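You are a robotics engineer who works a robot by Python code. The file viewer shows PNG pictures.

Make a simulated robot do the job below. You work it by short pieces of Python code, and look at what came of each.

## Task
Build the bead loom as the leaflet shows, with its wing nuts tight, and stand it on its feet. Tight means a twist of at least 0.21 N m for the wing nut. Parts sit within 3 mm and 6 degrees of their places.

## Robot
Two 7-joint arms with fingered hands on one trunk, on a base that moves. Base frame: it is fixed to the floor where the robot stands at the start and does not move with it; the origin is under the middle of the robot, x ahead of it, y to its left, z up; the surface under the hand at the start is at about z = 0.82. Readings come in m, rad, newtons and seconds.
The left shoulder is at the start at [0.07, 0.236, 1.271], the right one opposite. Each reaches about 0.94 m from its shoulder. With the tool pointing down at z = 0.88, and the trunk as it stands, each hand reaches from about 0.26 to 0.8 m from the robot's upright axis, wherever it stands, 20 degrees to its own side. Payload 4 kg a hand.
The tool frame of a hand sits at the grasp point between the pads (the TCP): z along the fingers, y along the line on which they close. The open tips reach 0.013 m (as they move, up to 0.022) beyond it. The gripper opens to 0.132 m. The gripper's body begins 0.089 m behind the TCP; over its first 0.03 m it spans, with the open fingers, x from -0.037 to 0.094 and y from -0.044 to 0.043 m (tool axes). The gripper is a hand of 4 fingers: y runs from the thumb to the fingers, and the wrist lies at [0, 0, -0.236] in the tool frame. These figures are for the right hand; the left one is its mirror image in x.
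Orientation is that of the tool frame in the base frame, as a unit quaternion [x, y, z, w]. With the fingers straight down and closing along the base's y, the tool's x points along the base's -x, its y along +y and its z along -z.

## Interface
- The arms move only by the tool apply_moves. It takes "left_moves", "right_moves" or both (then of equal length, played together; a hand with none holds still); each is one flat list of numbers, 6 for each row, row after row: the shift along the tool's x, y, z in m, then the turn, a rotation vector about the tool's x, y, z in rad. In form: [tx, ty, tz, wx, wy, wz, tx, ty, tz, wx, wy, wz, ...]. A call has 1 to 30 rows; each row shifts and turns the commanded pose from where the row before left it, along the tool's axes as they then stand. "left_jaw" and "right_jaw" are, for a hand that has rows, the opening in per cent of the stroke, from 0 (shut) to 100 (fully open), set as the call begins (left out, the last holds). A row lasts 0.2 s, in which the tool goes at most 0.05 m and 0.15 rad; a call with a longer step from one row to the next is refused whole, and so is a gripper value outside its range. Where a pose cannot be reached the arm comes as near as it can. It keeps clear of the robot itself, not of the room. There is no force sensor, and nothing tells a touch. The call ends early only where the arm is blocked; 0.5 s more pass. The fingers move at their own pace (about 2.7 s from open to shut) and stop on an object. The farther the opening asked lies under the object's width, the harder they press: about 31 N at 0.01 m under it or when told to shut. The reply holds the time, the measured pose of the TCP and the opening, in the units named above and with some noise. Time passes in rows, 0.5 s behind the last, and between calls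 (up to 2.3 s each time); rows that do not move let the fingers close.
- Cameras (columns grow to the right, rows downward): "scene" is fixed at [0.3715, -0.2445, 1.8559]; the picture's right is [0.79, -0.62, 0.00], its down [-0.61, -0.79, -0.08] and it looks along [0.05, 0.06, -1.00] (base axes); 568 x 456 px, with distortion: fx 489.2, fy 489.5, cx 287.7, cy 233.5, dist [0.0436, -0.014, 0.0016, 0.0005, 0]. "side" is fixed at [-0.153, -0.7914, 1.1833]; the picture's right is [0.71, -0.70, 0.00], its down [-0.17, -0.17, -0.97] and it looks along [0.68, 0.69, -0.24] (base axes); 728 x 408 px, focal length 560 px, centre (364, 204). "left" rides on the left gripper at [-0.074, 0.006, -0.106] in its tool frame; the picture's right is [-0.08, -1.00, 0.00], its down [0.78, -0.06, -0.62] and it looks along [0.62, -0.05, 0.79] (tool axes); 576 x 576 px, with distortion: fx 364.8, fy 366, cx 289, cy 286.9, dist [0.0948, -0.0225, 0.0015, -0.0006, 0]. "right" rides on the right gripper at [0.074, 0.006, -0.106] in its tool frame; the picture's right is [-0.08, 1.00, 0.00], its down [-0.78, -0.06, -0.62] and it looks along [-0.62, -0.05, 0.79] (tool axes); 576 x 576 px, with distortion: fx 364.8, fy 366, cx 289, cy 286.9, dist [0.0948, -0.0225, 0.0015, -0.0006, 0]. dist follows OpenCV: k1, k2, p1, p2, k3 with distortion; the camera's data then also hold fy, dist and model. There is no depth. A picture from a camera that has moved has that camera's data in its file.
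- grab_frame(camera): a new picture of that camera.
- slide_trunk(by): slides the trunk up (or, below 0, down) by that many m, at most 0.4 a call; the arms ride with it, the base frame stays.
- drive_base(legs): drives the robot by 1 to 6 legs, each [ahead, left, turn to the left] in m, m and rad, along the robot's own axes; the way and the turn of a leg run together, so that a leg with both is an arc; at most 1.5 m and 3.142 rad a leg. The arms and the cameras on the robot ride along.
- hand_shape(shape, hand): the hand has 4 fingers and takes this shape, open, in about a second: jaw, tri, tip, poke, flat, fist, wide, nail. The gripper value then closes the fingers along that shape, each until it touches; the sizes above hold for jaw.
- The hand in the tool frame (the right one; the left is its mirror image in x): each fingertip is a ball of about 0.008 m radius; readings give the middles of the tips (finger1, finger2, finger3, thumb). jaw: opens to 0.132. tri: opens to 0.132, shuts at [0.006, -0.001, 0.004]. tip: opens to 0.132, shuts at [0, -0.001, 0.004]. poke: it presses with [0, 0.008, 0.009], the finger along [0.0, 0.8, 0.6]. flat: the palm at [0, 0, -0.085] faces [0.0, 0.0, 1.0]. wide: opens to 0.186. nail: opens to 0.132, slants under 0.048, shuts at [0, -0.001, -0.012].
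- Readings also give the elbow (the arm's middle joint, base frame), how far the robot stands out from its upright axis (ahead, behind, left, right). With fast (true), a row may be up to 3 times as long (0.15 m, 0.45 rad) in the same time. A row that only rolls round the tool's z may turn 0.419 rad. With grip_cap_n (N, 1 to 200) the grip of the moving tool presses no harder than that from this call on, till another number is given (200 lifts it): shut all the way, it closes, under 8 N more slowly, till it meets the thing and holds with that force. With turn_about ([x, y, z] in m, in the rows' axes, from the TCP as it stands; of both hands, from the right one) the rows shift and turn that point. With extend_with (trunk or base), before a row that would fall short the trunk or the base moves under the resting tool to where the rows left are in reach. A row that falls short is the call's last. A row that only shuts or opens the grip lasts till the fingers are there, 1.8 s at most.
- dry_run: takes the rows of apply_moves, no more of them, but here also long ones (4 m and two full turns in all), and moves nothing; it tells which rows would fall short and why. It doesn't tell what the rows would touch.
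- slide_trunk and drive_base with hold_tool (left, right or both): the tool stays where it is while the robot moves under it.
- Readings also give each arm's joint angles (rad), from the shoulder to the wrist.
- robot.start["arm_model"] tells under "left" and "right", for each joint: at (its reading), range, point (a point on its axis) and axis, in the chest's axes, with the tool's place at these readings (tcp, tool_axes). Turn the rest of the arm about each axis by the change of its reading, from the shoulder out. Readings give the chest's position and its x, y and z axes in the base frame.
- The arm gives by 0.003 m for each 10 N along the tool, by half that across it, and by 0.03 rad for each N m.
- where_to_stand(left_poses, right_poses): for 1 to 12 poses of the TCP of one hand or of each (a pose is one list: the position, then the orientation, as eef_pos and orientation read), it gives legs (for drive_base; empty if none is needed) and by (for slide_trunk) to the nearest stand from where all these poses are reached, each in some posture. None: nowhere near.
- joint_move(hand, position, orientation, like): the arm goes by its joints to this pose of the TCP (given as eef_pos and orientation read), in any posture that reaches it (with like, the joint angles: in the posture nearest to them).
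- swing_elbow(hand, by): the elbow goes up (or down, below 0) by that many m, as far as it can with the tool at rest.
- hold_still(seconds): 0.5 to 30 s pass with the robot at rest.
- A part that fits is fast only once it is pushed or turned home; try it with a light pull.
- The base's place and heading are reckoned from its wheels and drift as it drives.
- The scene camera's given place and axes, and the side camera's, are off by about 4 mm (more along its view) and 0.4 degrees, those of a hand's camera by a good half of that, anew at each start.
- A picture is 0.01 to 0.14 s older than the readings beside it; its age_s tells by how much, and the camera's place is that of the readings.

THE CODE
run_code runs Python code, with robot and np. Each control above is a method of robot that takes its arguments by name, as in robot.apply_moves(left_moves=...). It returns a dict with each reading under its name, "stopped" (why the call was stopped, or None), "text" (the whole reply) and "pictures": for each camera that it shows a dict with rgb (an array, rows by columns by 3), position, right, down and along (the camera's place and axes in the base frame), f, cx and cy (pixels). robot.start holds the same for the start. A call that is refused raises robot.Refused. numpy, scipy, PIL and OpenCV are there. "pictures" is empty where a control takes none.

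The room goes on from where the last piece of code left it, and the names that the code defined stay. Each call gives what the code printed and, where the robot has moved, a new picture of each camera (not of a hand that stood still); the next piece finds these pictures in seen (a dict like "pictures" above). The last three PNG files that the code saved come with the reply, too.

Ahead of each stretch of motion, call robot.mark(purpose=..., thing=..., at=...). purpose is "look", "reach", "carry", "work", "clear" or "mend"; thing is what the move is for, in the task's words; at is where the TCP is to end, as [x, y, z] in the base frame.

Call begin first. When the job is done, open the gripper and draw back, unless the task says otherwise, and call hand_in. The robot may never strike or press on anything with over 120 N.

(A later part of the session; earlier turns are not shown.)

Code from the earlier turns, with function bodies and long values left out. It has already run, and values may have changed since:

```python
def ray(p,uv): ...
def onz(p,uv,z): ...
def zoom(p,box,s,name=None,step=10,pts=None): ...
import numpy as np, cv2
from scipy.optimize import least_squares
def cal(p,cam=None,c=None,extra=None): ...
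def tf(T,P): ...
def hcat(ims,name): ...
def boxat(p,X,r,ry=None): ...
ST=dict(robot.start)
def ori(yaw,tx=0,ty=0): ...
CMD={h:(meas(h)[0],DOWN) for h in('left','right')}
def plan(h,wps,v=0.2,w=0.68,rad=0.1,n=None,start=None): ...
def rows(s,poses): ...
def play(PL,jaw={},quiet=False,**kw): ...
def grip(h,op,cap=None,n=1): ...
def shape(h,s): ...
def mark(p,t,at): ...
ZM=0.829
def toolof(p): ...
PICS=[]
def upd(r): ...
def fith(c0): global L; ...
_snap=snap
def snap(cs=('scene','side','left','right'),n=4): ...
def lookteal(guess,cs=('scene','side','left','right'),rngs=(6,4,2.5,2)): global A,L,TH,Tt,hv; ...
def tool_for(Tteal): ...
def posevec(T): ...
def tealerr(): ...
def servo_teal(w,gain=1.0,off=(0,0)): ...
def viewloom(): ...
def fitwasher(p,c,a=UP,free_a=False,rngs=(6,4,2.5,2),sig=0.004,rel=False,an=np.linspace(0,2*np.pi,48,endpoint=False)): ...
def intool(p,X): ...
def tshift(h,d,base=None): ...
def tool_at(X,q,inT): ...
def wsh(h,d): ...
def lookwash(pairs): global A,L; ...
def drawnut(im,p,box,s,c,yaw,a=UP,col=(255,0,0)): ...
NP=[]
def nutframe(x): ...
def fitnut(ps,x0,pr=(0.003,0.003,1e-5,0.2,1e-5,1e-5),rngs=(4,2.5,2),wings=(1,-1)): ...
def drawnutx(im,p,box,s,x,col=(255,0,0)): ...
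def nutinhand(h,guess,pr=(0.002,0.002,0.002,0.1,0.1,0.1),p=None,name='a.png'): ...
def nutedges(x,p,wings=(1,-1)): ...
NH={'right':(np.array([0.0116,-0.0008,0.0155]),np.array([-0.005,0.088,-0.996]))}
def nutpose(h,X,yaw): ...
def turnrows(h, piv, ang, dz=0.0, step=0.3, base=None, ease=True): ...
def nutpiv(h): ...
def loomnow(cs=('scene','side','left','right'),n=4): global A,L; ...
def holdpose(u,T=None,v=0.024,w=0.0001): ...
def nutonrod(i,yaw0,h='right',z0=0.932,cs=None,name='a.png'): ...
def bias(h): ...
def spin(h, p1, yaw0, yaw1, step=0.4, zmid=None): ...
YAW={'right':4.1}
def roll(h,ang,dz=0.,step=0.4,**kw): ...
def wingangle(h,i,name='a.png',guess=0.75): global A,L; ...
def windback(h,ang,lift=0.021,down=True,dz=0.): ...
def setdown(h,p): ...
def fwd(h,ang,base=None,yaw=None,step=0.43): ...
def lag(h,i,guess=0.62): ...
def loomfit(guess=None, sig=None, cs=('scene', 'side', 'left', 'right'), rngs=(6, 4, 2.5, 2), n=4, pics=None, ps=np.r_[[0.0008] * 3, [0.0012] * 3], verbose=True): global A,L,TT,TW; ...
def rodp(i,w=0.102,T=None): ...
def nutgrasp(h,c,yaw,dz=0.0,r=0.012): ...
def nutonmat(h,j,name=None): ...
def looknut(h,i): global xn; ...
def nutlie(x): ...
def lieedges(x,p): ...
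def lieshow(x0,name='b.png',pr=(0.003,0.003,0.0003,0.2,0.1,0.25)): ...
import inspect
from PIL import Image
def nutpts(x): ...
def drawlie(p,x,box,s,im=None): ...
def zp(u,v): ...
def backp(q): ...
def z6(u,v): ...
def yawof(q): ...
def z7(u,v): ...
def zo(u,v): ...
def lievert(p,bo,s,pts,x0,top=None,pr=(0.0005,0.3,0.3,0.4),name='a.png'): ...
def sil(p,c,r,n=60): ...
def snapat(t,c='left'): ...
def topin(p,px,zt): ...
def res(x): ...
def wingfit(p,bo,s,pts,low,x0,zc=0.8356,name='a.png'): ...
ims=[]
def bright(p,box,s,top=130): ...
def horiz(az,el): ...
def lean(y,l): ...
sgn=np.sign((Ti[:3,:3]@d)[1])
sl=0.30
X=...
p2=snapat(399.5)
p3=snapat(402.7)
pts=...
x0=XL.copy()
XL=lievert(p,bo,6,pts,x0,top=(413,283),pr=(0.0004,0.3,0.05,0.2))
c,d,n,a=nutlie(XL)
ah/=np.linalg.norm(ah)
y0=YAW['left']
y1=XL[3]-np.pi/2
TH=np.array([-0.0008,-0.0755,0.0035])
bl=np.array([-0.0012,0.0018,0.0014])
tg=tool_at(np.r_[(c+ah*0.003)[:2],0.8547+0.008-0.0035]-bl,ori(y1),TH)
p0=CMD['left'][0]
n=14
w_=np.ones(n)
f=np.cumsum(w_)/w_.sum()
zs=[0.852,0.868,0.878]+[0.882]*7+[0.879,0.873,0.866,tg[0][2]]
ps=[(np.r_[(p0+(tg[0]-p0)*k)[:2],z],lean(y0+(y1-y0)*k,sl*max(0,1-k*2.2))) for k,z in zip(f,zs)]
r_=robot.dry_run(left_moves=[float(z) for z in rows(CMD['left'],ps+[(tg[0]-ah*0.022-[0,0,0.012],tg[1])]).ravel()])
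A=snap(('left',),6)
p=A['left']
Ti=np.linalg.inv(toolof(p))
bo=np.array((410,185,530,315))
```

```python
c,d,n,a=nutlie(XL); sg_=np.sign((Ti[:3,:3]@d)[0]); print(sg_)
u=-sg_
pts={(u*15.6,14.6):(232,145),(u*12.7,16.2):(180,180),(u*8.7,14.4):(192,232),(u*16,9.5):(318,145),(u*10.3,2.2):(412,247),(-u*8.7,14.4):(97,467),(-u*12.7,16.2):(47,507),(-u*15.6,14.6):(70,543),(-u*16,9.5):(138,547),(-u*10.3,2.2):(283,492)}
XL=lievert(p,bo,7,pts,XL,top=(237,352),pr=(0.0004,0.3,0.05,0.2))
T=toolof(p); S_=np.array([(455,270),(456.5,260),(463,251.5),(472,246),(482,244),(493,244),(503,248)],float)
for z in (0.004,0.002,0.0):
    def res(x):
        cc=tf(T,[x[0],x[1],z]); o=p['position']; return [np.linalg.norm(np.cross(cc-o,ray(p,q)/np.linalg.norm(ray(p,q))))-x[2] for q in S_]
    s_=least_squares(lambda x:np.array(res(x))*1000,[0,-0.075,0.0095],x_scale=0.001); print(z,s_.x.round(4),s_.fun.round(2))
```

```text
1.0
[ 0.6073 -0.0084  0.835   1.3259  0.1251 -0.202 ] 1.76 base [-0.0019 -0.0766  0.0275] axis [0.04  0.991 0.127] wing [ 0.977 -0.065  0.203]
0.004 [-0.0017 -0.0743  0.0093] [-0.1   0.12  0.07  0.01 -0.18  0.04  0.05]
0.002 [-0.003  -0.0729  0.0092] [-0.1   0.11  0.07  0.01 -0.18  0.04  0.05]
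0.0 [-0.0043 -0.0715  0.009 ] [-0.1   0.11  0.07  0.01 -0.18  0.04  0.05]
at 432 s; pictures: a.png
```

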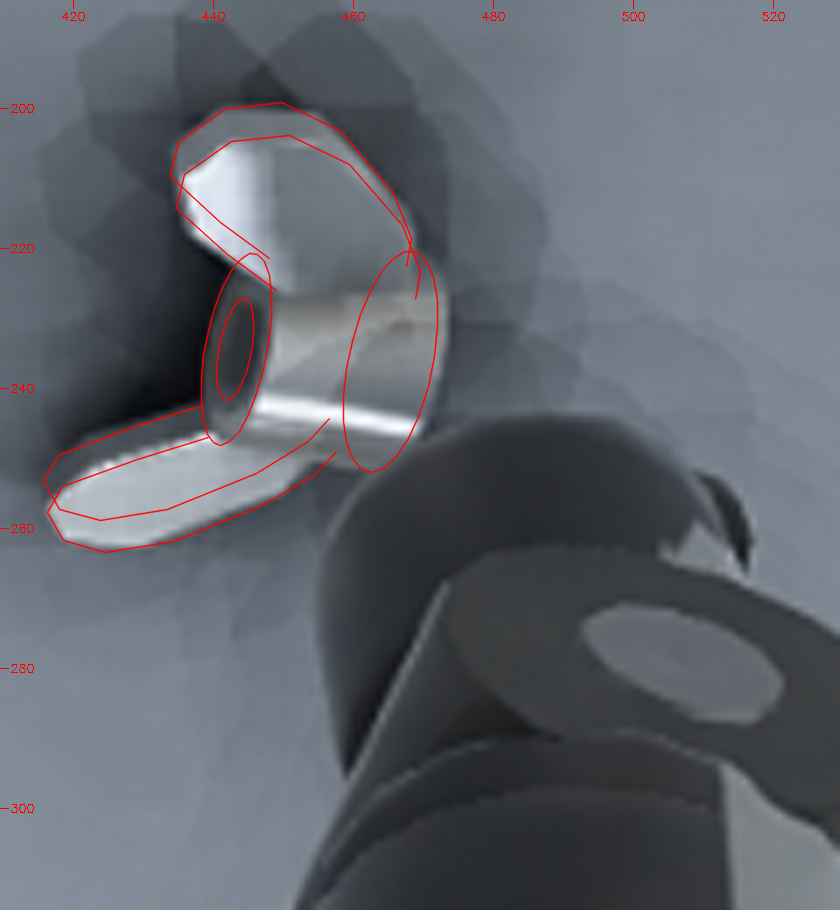

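```python
dv=np.array([-0.04,-0.999,0]); b=CMD['left']; BD=b
ps=[tshift('left',dv*s*0.001+np.array([0,0,z*0.001]),b) for s,z in ((0,6),(0,9.0),(4.5,9.1),(9,9.2))]
mark('mend','wing nut',ps[-1][0])
play({'left':ps})
A=snap(('left',),2)
zoom(A['left'],(395,190,535,320),7,'a.png')
print(toolof(A['left'])[:3,3], ST['left_fingertips'])
```

```text
t 433.6 rows 4
left pos [0.6261 0.0572 0.8542] err mm [-0.9 -0.   2.1] rot err mrad [-1.7  2.3 -1. ] open 0.1322 j [ 1.68  0.05 -2.22  1.1  -1.02  0.38 -2.31]
[0.625  0.0566 0.8523] [[-0.0229, 0.1011, -0.0108], [0.0002, 0.0741, 0.0052], [0.023, 0.1019, -0.0122], [0.0005, -0.0763, 0.0031]]
at 434 s; pictures: scene, left, side, a.png
```

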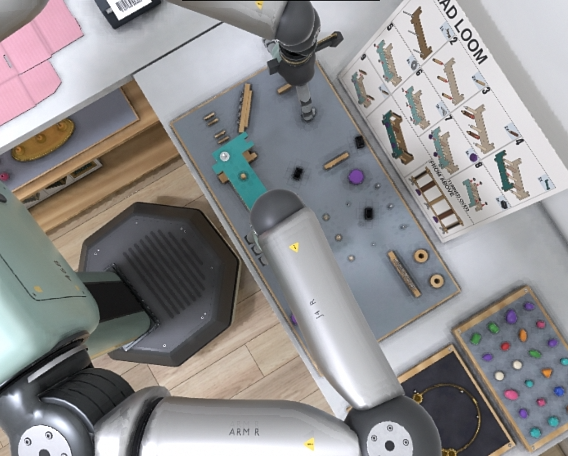

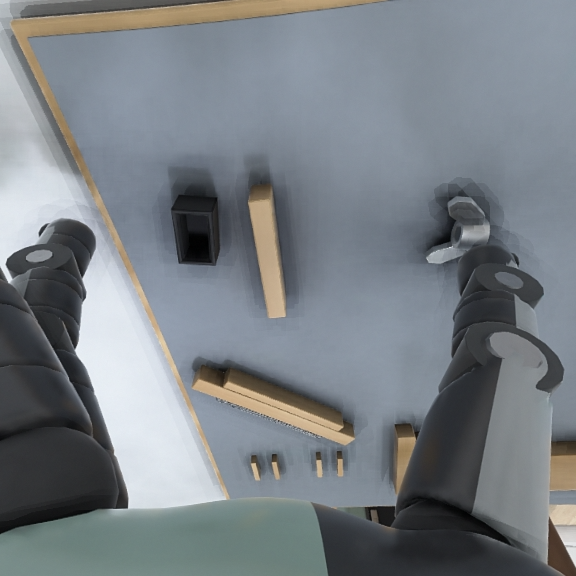

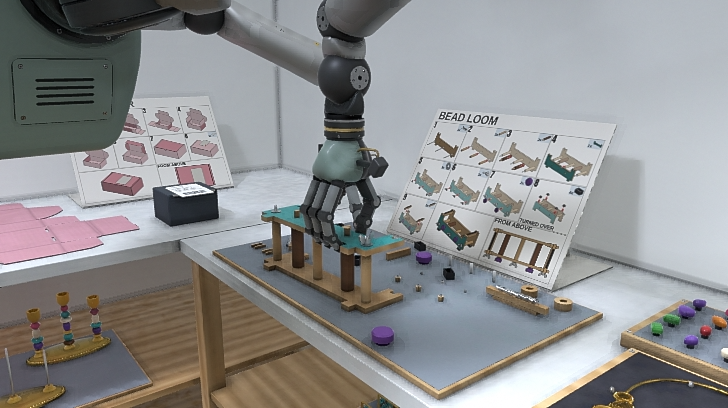

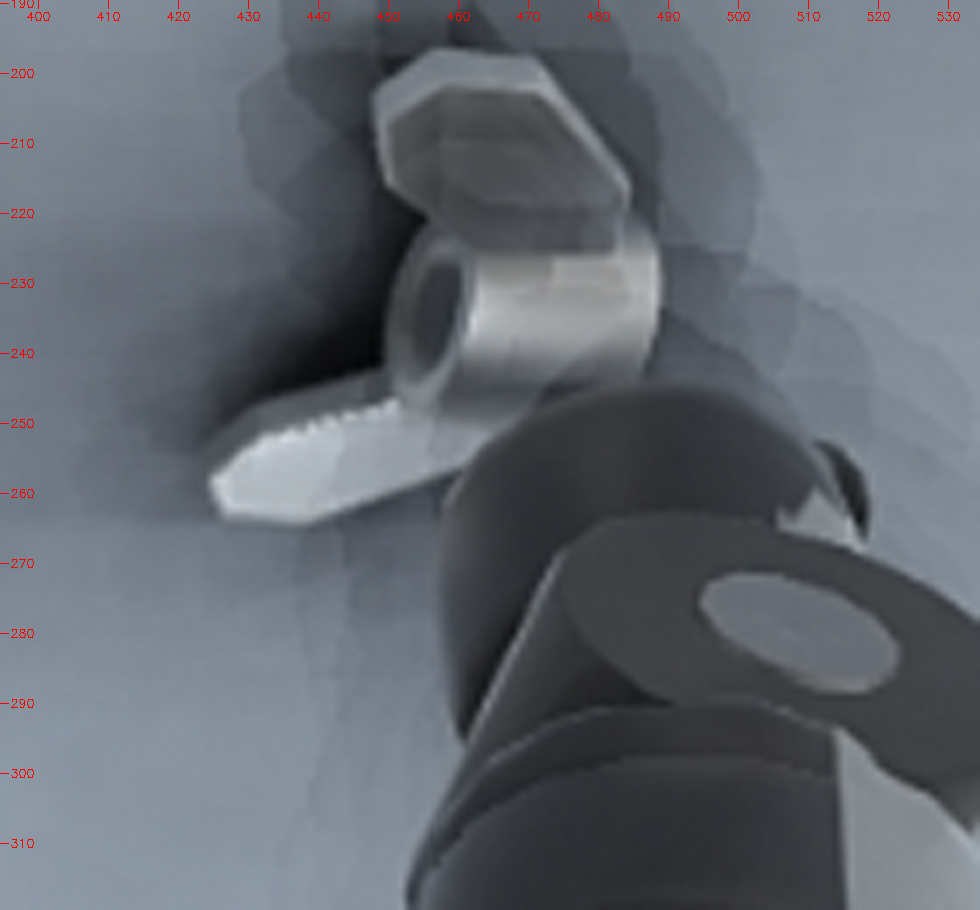

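```python
p=A['left']; Ti=np.linalg.inv(toolof(p)); bo=np.array((395,190,535,320))
pts={(u*15.6,14.6):(447,88),(u*12.7,16.2):(385,122),(u*8.7,14.4):(388,178),(u*16,9.5):(540,93),(u*10.3,2.2):(625,208),(-u*8.7,14.4):(262,438),(-u*12.7,16.2):(210,482),(-u*15.6,14.6):(222,518),(-u*16,9.5):(303,523),(-u*10.3,2.2):(460,470)}
XL=lievert(p,bo,7,pts,XL,top=(432,312),pr=(0.0008,0.3,0.2,0.4))
B=snap(('left',),4)['left']; zoom(B,bo,7,'b.png')
```

```text
[ 0.6099 -0.0184  0.8342  1.2728  0.1176 -0.1994] 2.4 base [-0.0068 -0.0761  0.0182] axis [-0.01   0.993  0.116] wing [ 0.98  -0.013  0.199]
at 435 s; pictures: a.png, b.png
```

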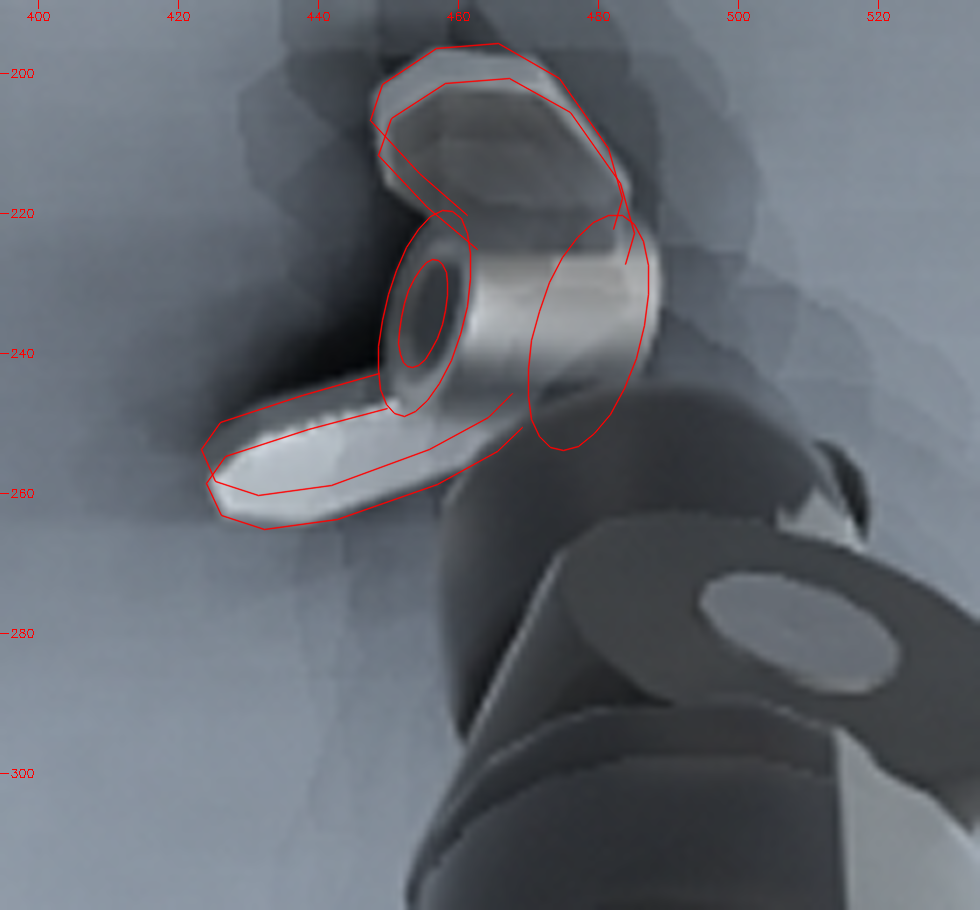

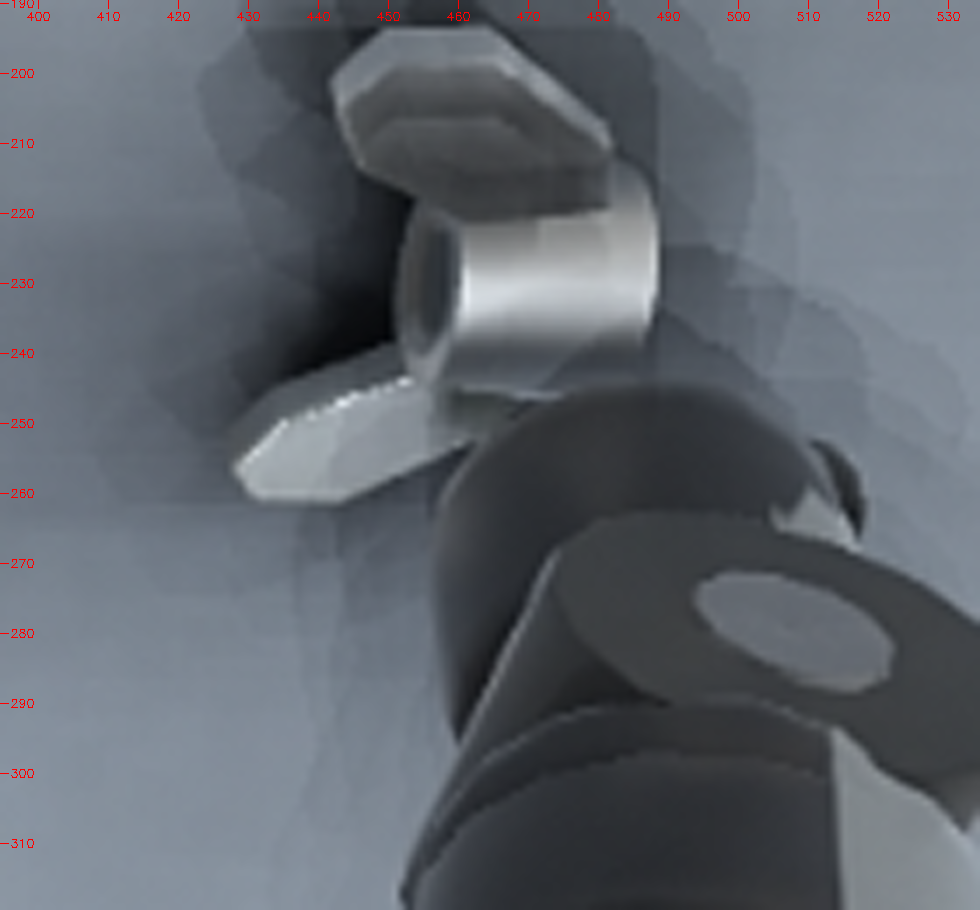

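```python
pts={(u*15.6,14.6):(398,62),(u*12.7,16.2):(337,108),(u*8.7,14.4):(355,168),(u*16,9.5):(497,62),(u*10.3,2.2):(610,165),(-u*8.7,14.4):(283,420),(-u*12.7,16.2):(233,470),(-u*15.6,14.6):(252,500),(-u*16,9.5):(338,503)}
x0=XL.copy(); x0[2]=toolof(B)[2,3]-0.0184
XL=lievert(B,bo,7,pts,x0,top=(432,283),pr=(0.0002,0.3,0.2,0.4))
Tb=np.linalg.inv(toolof(B)); c,d,n,a=nutlie(XL); ct=tf(Tb,c); at=Tb[:3,:3]@a; at[2]=0; at/=np.linalg.norm(at)
TH=np.array([-0.0017,-0.0743,0.004]); sh=ct+at*0.003-TH; sh[0]-=0.0005; print(sh)
b=CMD['left']; y1=XL[3]-np.pi/2; b0=b[0]+b[1].apply(TH); b1=b0+b[1].apply([sh[0],sh[1],0])
ps=[tool_at(b0+(b1-b0)*k+[0,0,dz],ori(YAW['left']+(y1-YAW['left'])*k),TH) for k,dz in ((0.1,0.004),(0.7,0.007),(1,0.007))]
mark('mend','wing nut',ps[-1][0])
play({'left':ps}); YAW['left']=y1
A=snap(('left',),6); p=A['left']; Ti=np.linalg.inv(toolof(p)); print(toolof(p)[:3,3],CMD['left'][0],tf(Ti,XL[:3]).round(4),ST['left_fingertips'])
bo=np.array((410,185,530,315)); hcat([zoom(p,bo,7,None,20),drawlie(p,XL,bo,7)],'a.png')
```

```text
[ 0.6132 -0.0178  0.8347  1.4005  0.2059 -0.1817] 1.67 base [-0.009  -0.076   0.0182] axis [0.113 0.972 0.207] wing [ 0.972 -0.151  0.179]
[-0.0075  0.0013  0.0142]
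t 435.5 rows 3
left pos [0.6264 0.0594 0.8592] err mm [0.3 1.3 0.1] rot err mrad [-0.3 -4.   0.1] open 0.1322 j [ 1.68  0.07 -2.18  1.12 -1.05  0.35 -2.2 ]
[0.6245 0.0589 0.8601] [0.6261 0.0581 0.8591] [-0.0018 -0.0774  0.0255] [[-0.0229, 0.1011, -0.0108], [0.0002, 0.0741, 0.0052], [0.023, 0.1019, -0.0122], [-0.0002, -0.0757, 0.004]]
at 436 s; pictures: scene, left, side, a.png
```

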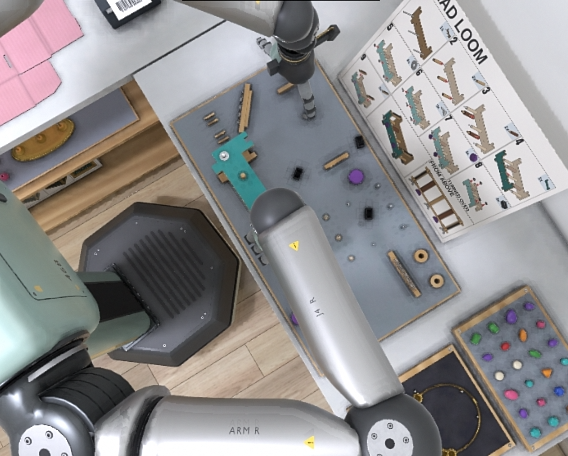

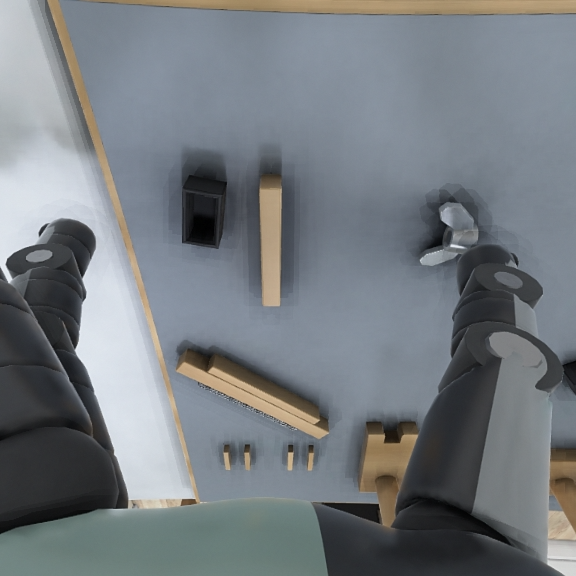

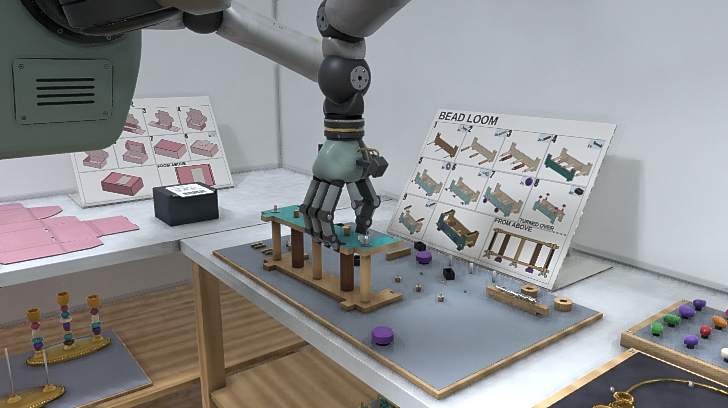

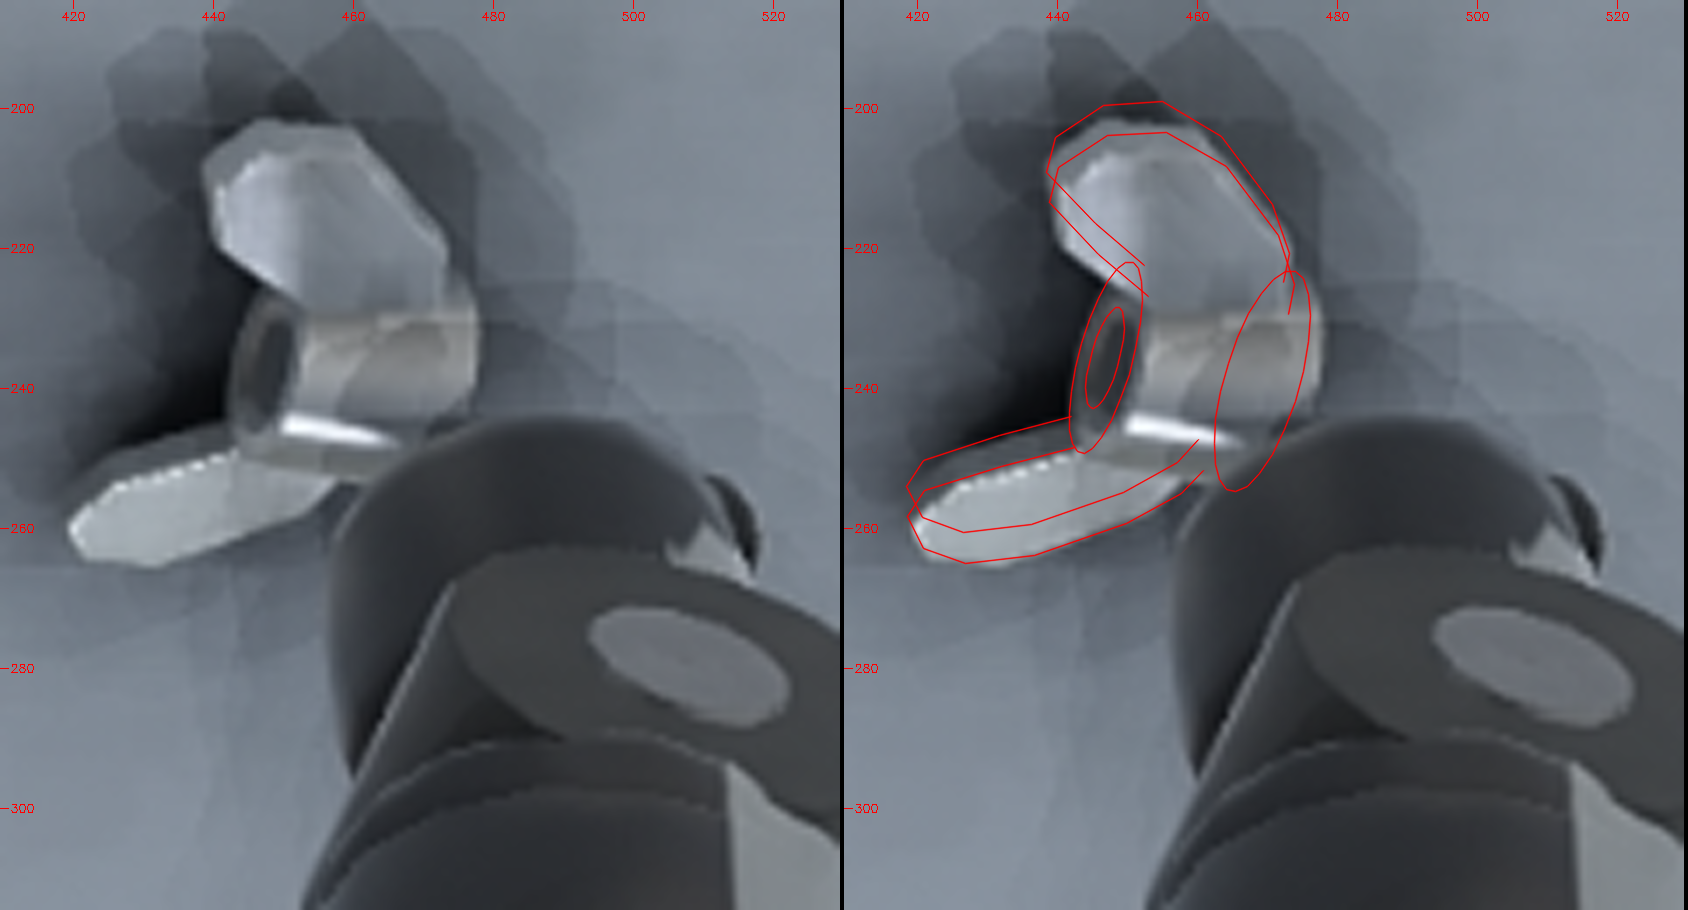

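```python
dv=np.array([0.0,-1,0]); b=CMD['left']
ps=[tshift('left',dv*s*0.001+np.array([0,0,z*0.001]),b) for s,z in ((0,4.0),(0,5.7),(24,7.9),(27,5),(27,-5))]
mark('mend','wing nut',ps[-1][0])
play({'left':ps})
A=snap(('left',),2)
zoom(A['left'],(350,180,520,320),6,'a.png')
print(toolof(A['left'])[:3,3], ST['left_fingertips'])
```

```text
t 437.0 rows 5
left pos [0.6194 0.0338 0.8667] err mm [-2.2  2.3  2.6] rot err mrad [-0.3 -4.  -1.9] open 0.1322 j [ 1.68  0.01 -2.17  1.1  -1.07  0.35 -2.17]
[0.6199 0.0317 0.8655] [[-0.0229, 0.1011, -0.0108], [0.0002, 0.0741, 0.0052], [0.023, 0.1019, -0.0122], [-0.0002, -0.0757, 0.004]]
at 437 s; pictures: scene, left, side, a.png
```

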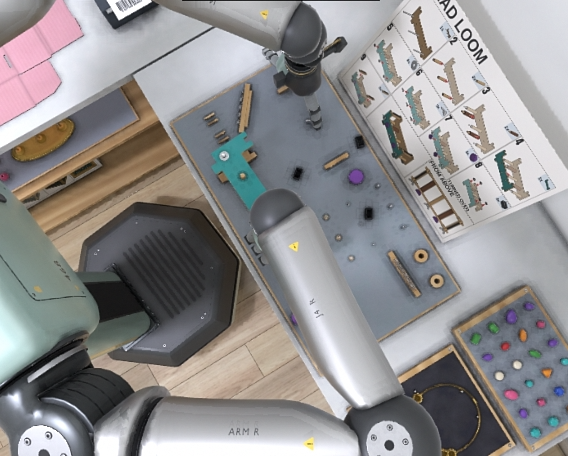

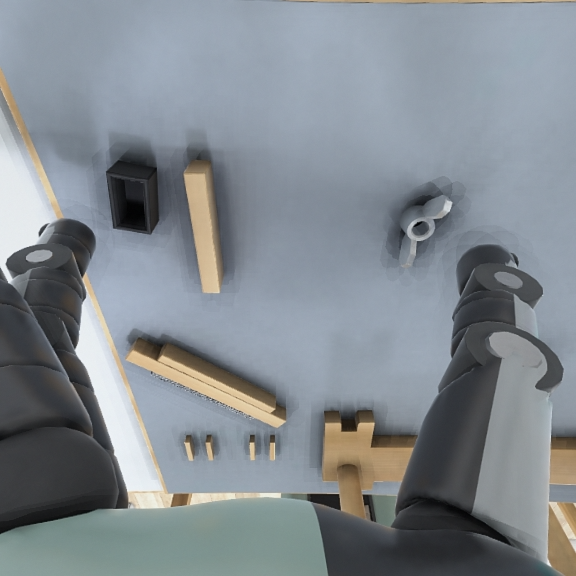

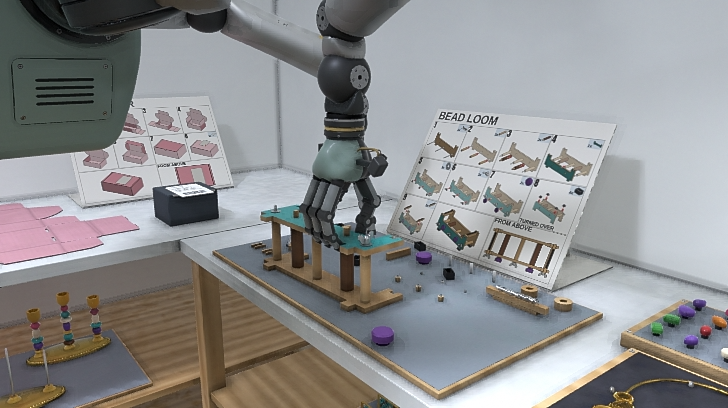

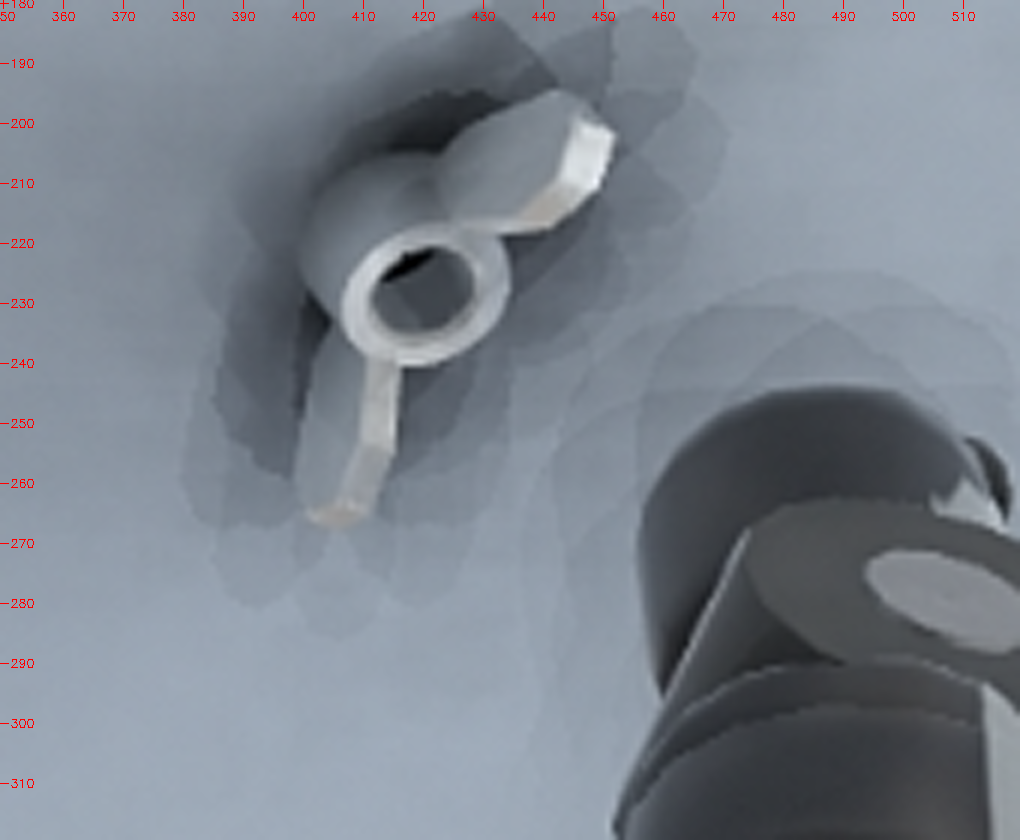

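```python
A=snap(('left',),6); p=A['left']
z6=lambda u_,v_: np.array([350+u_/6-0.5,180+v_/6-0.5])
ctop=onz(p,z6(425,293),ZM+0.0087); wl=onz(p,z6(590,160),ZM+0.016); wr=onz(p,z6(365,480),ZM+0.016); yw=np.arctan2(*(wl-wr)[1::-1])
xf=fitnut([p],np.r_[ctop[:2],ZM,yw,0,0],(0.003,0.003,0.0003,0.2,1e-5,1e-5),rngs=(6,4,3,2)); print(xf); NP[0]=(np.r_[xf[:2],ZM],xf[3])
box=boxat(p,xf[:3]+[0,0,0.008],60,60); Image.fromarray(drawnutx(zoom(p,box,6,None,20),p,box,6,xf)).save('a.png')
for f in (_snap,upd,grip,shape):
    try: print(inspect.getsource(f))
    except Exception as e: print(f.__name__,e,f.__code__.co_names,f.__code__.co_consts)
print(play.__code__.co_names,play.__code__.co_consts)
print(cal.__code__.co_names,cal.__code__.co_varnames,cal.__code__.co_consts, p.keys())
```

```text
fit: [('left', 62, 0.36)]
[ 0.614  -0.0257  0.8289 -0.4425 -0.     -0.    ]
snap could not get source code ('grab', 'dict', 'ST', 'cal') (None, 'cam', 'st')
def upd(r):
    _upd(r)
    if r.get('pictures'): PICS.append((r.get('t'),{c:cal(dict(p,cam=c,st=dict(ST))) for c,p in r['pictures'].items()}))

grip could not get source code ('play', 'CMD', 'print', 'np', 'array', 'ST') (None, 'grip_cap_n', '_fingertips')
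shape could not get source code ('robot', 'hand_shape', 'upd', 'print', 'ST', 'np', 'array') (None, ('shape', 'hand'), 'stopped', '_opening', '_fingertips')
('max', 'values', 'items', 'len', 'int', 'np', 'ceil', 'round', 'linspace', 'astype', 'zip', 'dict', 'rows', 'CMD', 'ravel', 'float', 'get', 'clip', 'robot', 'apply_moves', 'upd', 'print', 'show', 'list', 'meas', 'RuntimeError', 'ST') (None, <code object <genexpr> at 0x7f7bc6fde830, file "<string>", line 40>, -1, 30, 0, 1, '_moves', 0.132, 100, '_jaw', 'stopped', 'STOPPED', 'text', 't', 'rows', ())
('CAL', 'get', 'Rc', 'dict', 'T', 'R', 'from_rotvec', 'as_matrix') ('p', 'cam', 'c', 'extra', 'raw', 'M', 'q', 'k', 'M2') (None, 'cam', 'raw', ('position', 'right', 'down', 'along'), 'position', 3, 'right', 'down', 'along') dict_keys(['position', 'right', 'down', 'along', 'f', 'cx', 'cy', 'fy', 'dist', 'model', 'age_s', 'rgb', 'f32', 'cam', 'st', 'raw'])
at 437 s; pictures: a.png
```

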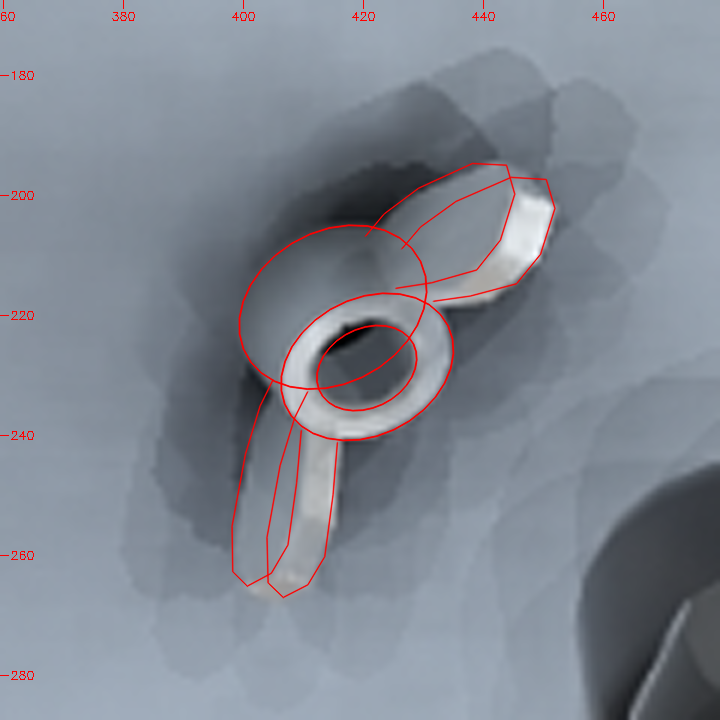

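```python
yawg=NP[0][1]; bl=np.array([-0.0016,0.0015,0.0015])
hv=nutgrasp('left',NP[0][0]-bl,yawg,0.019); p0=CMD['left'][0]; y0=YAW['left']
mark('reach','wing nut',hv[0])
shape('left','tip')
n=12; t_=np.arange(1,n+1)/n; f=t_*t_*(3-2*t_)
ps=[(p0+(hv[0]-p0)*k+[0,0,0.008*np.sin(np.pi*tt)],ori(y0+(yawg-y0)*k)) for k,tt in zip(f,t_)]
play({'left':ps},{'left':0.015},grip_cap_n=10); YAW['left']=yawg
A=snap(('left',),4)
c,d,im=nutonmat('left',0); Image.fromarray(im).save('a.png'); print(toolof(A['left'])[:3,3],CMD['left'][0])
```

```text
None 0.1322 [[-0.0229  0.1011 -0.0108]
 [ 0.0002  0.0741  0.0052]
 [ 0.023   0.1019 -0.0122]
 [-0.0002 -0.0757  0.004 ]]
t 440.7 rows 12
left pos [ 0.6039 -0.0215  0.8635] err mm [-0.6  1.   0.8] rot err mrad [ 5.9 -1.3  3. ] open 0.0177 j [ 1.69 -0.12 -2.21  1.06 -1.04  0.4  -2.34]
  fit: [('left', 68, 0.23)]
  fit: [('left', 68, 0.18)]
left [ 0.6139 -0.0262  0.8281 -0.4369  0.     -0.    ] in tool [-0.0103  0.0006  0.0346] wing [-1.     0.003 -0.   ] [-0.0001  0.0129  0.003  -0.0001 -0.0191  0.0036]
[ 0.6042 -0.0226  0.8627] [ 0.6045 -0.0225  0.8627]
at 441 s; pictures: scene, left, side, a.png
```

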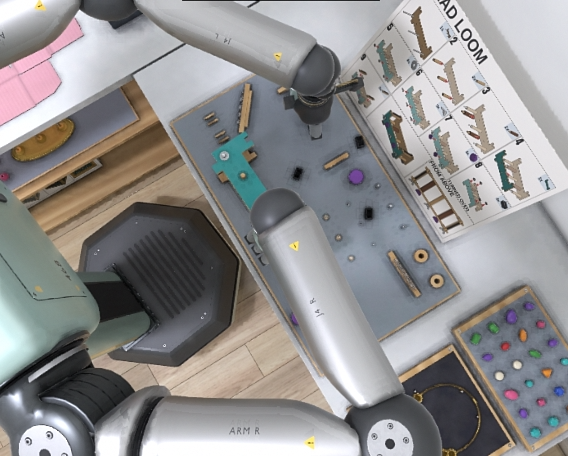

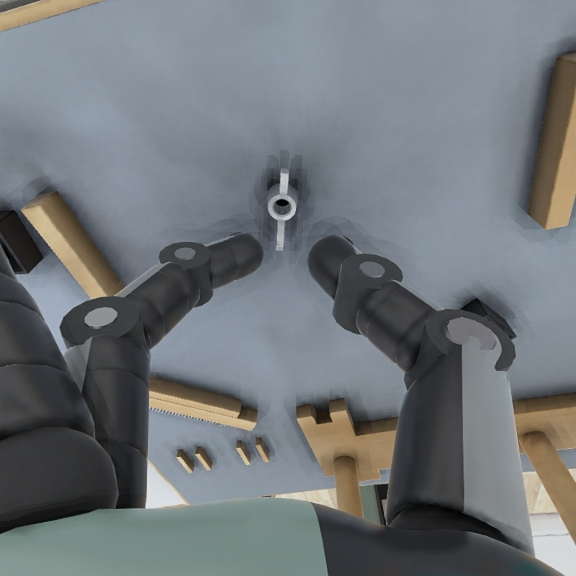

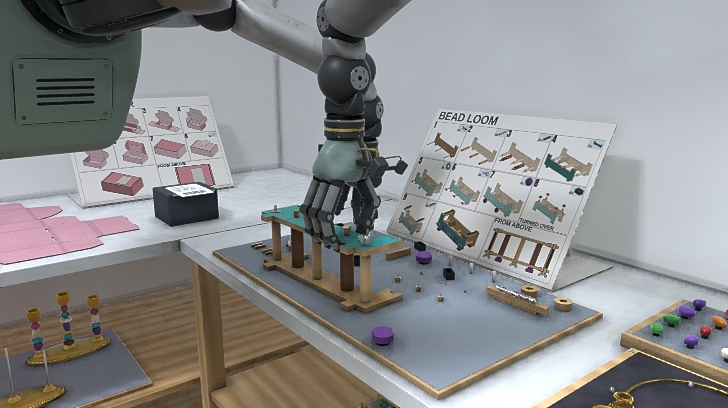

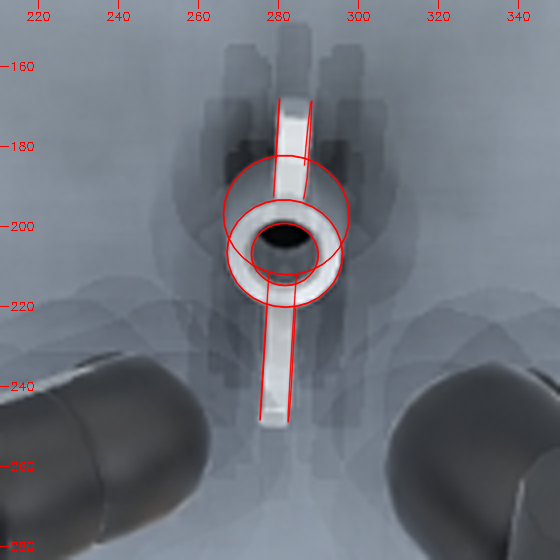

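```python
loomfit(cs=('scene','side','right'),sig=[0.003,0.003,0.0005,0.003,0.002,0.02],n=4)
print(rodp(-1,0.1025))
b=CMD['left']; ps=[tshift('left',[0.0035*k,0.0008*k,z],b) for k,z in ((0.8,0.004),(1,0.011),(1,0.016),(1,0.0182))]
mark('reach','wing nut',ps[-1][0])
play({'left':ps})
A=snap(('left',),3); p=A['left']
xf=fitnut([p],np.r_[NP[0][0],NP[0][1],0,0],(0.003,0.003,0.003,0.2,1e-5,1e-5),rngs=(7,5,3,2)); ci=intool(p,xf[:3]); print(ci.round(4),toolof(p)[:3,3])
o=tf(np.linalg.inv(toolof(p)),p['position']); print('at 0.0158:',(o+(ci-o)*(0.0158-o[2])/(ci[2]-o[2])).round(4),ST['left_fingertips'])
box=boxat(p,xf[:3]+[0,0,0.012],60,60); Image.fromarray(drawnutx(zoom(p,box,6,None,20),p,box,6,xf)).save('a.png')
```

```text
[('scene', 0, 5, 0.41), ('scene', 1, 76, 0.18), ('side', 0, 102, 0.11), ('side', 1, 78, 0.16), ('right', 0, 4, 0.62), ('right', 1, 140, 0.17)]
  loom [ 0.3875 -0.1146  0.8379] u [-0.065 -0.998 -0.002] v [ 0.998 -0.065 -0.001] w [ 0.001 -0.002  1.   ] moved [-4.6  0.3 -0.1 -1.7 -0.9 12.7]
[0.4135 0.0057 0.9407]
t 442.0 rows 4
left pos [ 0.601  -0.0181  0.8448] err mm [-0.7  2.2  0.3] rot err mrad [ 5.9 -1.3  3. ] open 0.015 j [ 1.66 -0.11 -2.22  1.06 -1.02  0.38 -2.33]
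  fit: [('left', 68, 0.15)]
[-0.0146 -0.0005  0.0167] [ 0.6004 -0.0187  0.8438]
at 0.0158: [-0.0151 -0.0004  0.0158] [[-0.0234, 0.0978, -0.0083], [0.0004, 0.0153, 0.0049], [0.0235, 0.0981, -0.0078], [0.0002, -0.0166, 0.0033]]
at 442 s; pictures: scene, left, side, a.png
```

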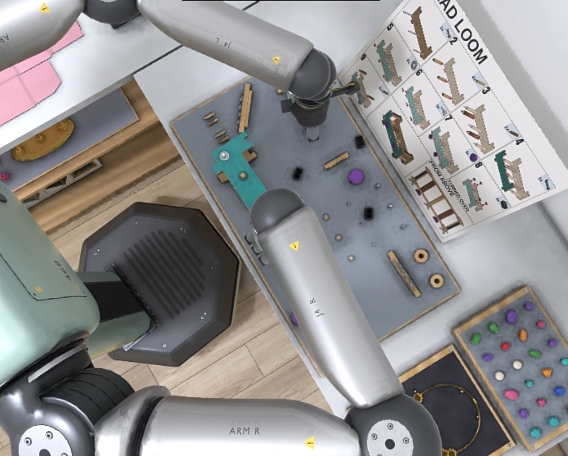

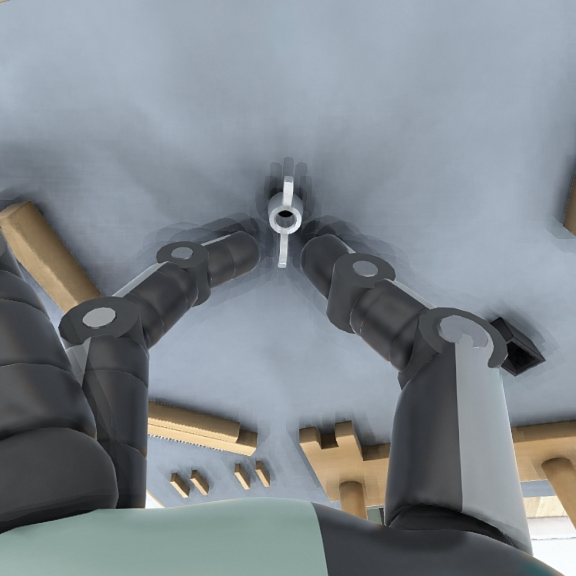

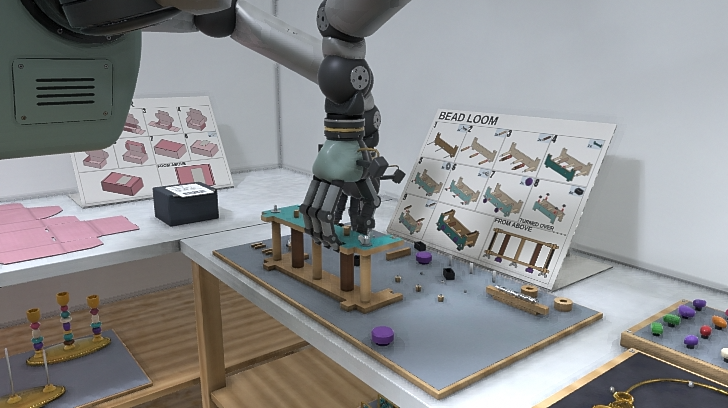

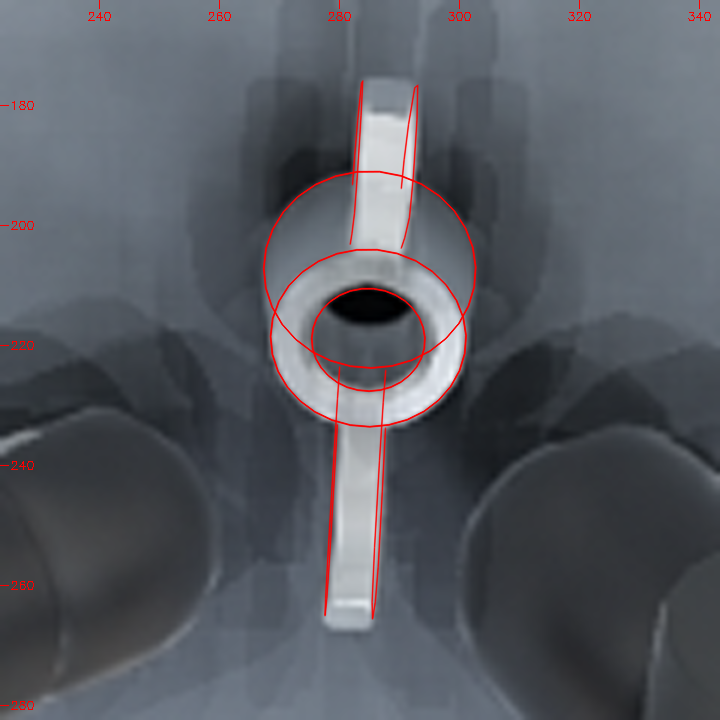

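```python
h='left'
NH['left']=(np.array([-0.0137,-0.0009,0.0168]),np.array([-0.04,0.09,-0.99]))
bl=np.array([-0.0015,0.0013,0.001])
hv=nutpose(h,rodp(-1,0.1025)+[0,0,0.0045]-bl,yawg)
tg=tshift(h,[-0.0013,0,-0.0002]); 
W=[(tg[0]+[-0.002,0,0.025],tg[1]),(np.array([0.525,0.0,hv[0][2]+0.004]),hv[1]),(hv[0]+[0.02,0,0.003],hv[1]),hv]
xx=plan(h,W,v=0.115,rad=0.04,start=tg); print(len(xx),hv[0],np.round([np.linalg.norm(a[0]-b_[0]) for a,b_ in zip([tg]+xx[:-1],xx)],3))
r_=robot.dry_run(left_moves=[float(z) for z in rows(CMD[h],[tg]+xx).ravel()]); print(r_['text']); assert 'every row' in r_['text']
mark('reach','wing nut',tg[0])
play({h:[tg]})
grip(h,0,4)
G1=PICS[-1][1]['left']
assert ST['left_opening']<0.0045
mark('carry','wing nut',hv[0])
play({h:xx})
print(ST['left_fingertips'])
G2=PICS[-1][1]
hcat([zoom(G1,(235,165,335,285),7,None,20),zoom(G2['left'],(235,165,335,285),7,None,20)],'c.png')
```

```text
13 [0.4017 0.01   0.9605] [0.017 0.021 0.022 0.021 0.022 0.022 0.021 0.021 0.022 0.021 0.022 0.022 0.017]
every row is in reach
left fingertips at the last pose, as now bent (base frame): [[0.463, 0.09, 0.979], [0.408, 0.026, 0.958], [0.421, 0.109, 0.977], [0.394, -0.003, 0.956]]
t 442.7 rows 1
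left pos [ 0.6018 -0.0184  0.8457] err mm [-1.1  2.4  1. ] rot err mrad [ 5.9 -1.3  3. ] open 0.015 j [ 1.66 -0.12 -2.22  1.04 -1.02  0.39 -2.34]
t 444.2 rows 1
left pos [ 0.601  -0.0188  0.8462] err mm [-1.9  2.   1.5] rot err mrad [ 5.9 -1.3  3. ] open 0.0 j [ 1.66 -0.12 -2.22  1.04 -1.02  0.39 -2.34]
[[-0.0234  0.0941 -0.0046]
 [ 0.0002  0.0051  0.0053]
 [ 0.0232  0.0928 -0.0044]
 [ 0.     -0.0076  0.003 ]]
Traceback (most recent call last):
  File "code235", line 12, in <module>
    G1=PICS[-1][1]['left']
       ~~~~^^^^
IndexError: list index out of range
at 444 s; pictures: scene, left, side
```

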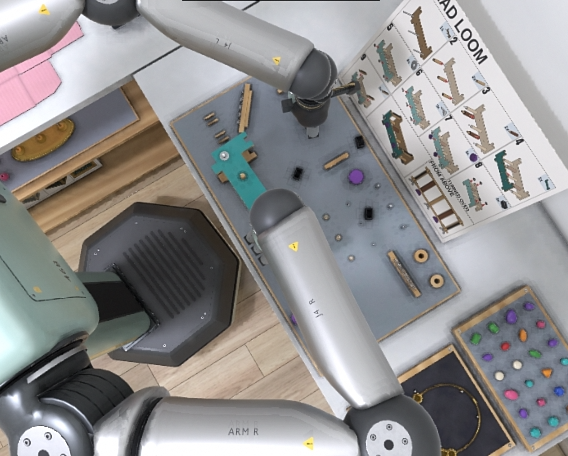

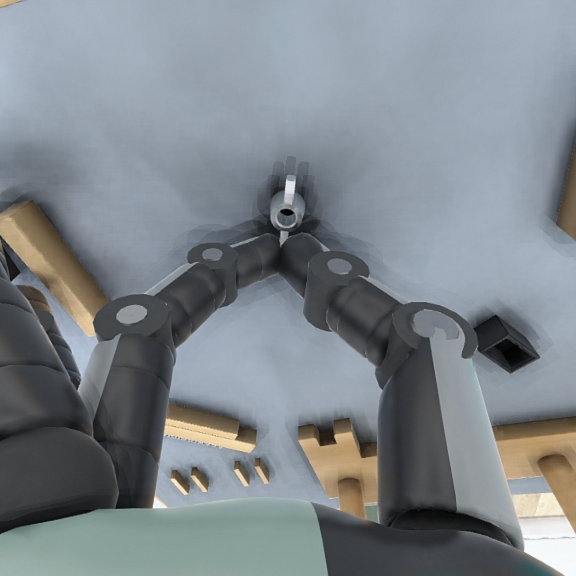

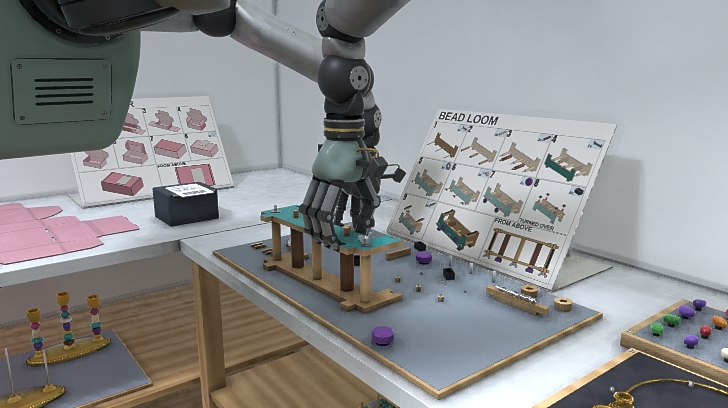

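```python
mark('carry','wing nut',hv[0])
r=play({'left':xx})
A=snap(['left','scene'],1)
print(ST['left'] if 'left' in ST else None)
import inspect
```

```text
t 447.3 rows 13
left pos [0.4002 0.011  0.9601] err mm [-1.5  1.  -0.4] rot err mrad [ 2.3 -1.3 -1.7] open 0.0 j [ 1.93  0.13 -1.92  2.07 -1.23  0.12 -1.69]
None
at 447 s; pictures: scene, left, side
```

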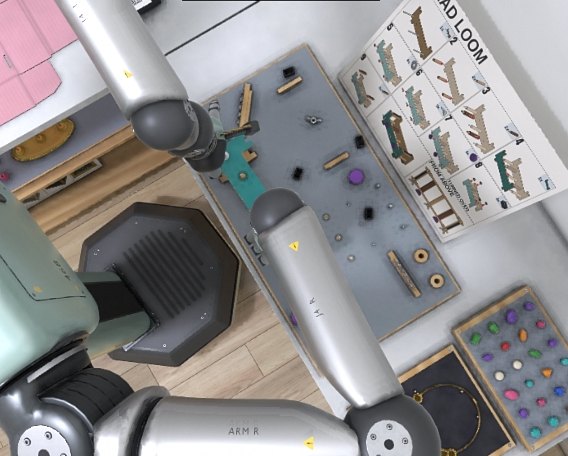

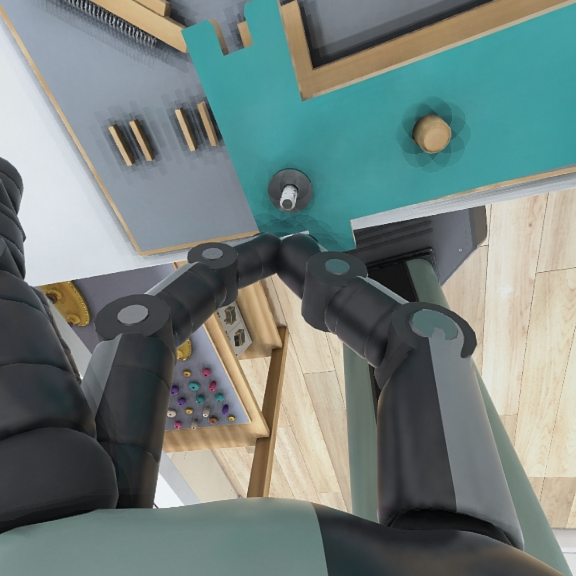

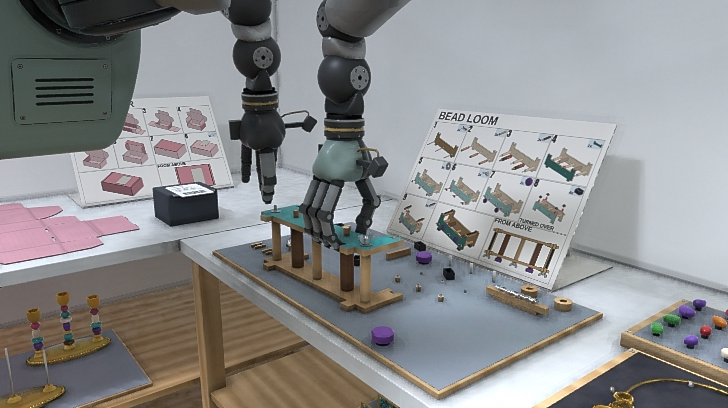

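```python
A=snap(['left','scene','side','right'],4)
p=A['scene']; X=onz(p,313,120,ZM+0.008) if True else None
print(X)
ims=[zoom(A['scene'],boxat(A['scene'],X,22,22),14,None,10),zoom(A['side'],boxat(A['side'],X,22,22),14,None,10)]
hcat(ims,'a.png')
zoom(A['right'],(0,0,576,576),2,'b.png',50)
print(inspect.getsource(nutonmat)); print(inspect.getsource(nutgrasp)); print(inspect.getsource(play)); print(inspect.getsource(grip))
```

```text
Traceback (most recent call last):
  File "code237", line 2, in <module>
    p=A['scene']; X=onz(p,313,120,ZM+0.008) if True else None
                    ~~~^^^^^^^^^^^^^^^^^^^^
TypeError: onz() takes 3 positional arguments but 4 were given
at 447 s; pictures: none, as the robot has not moved
```

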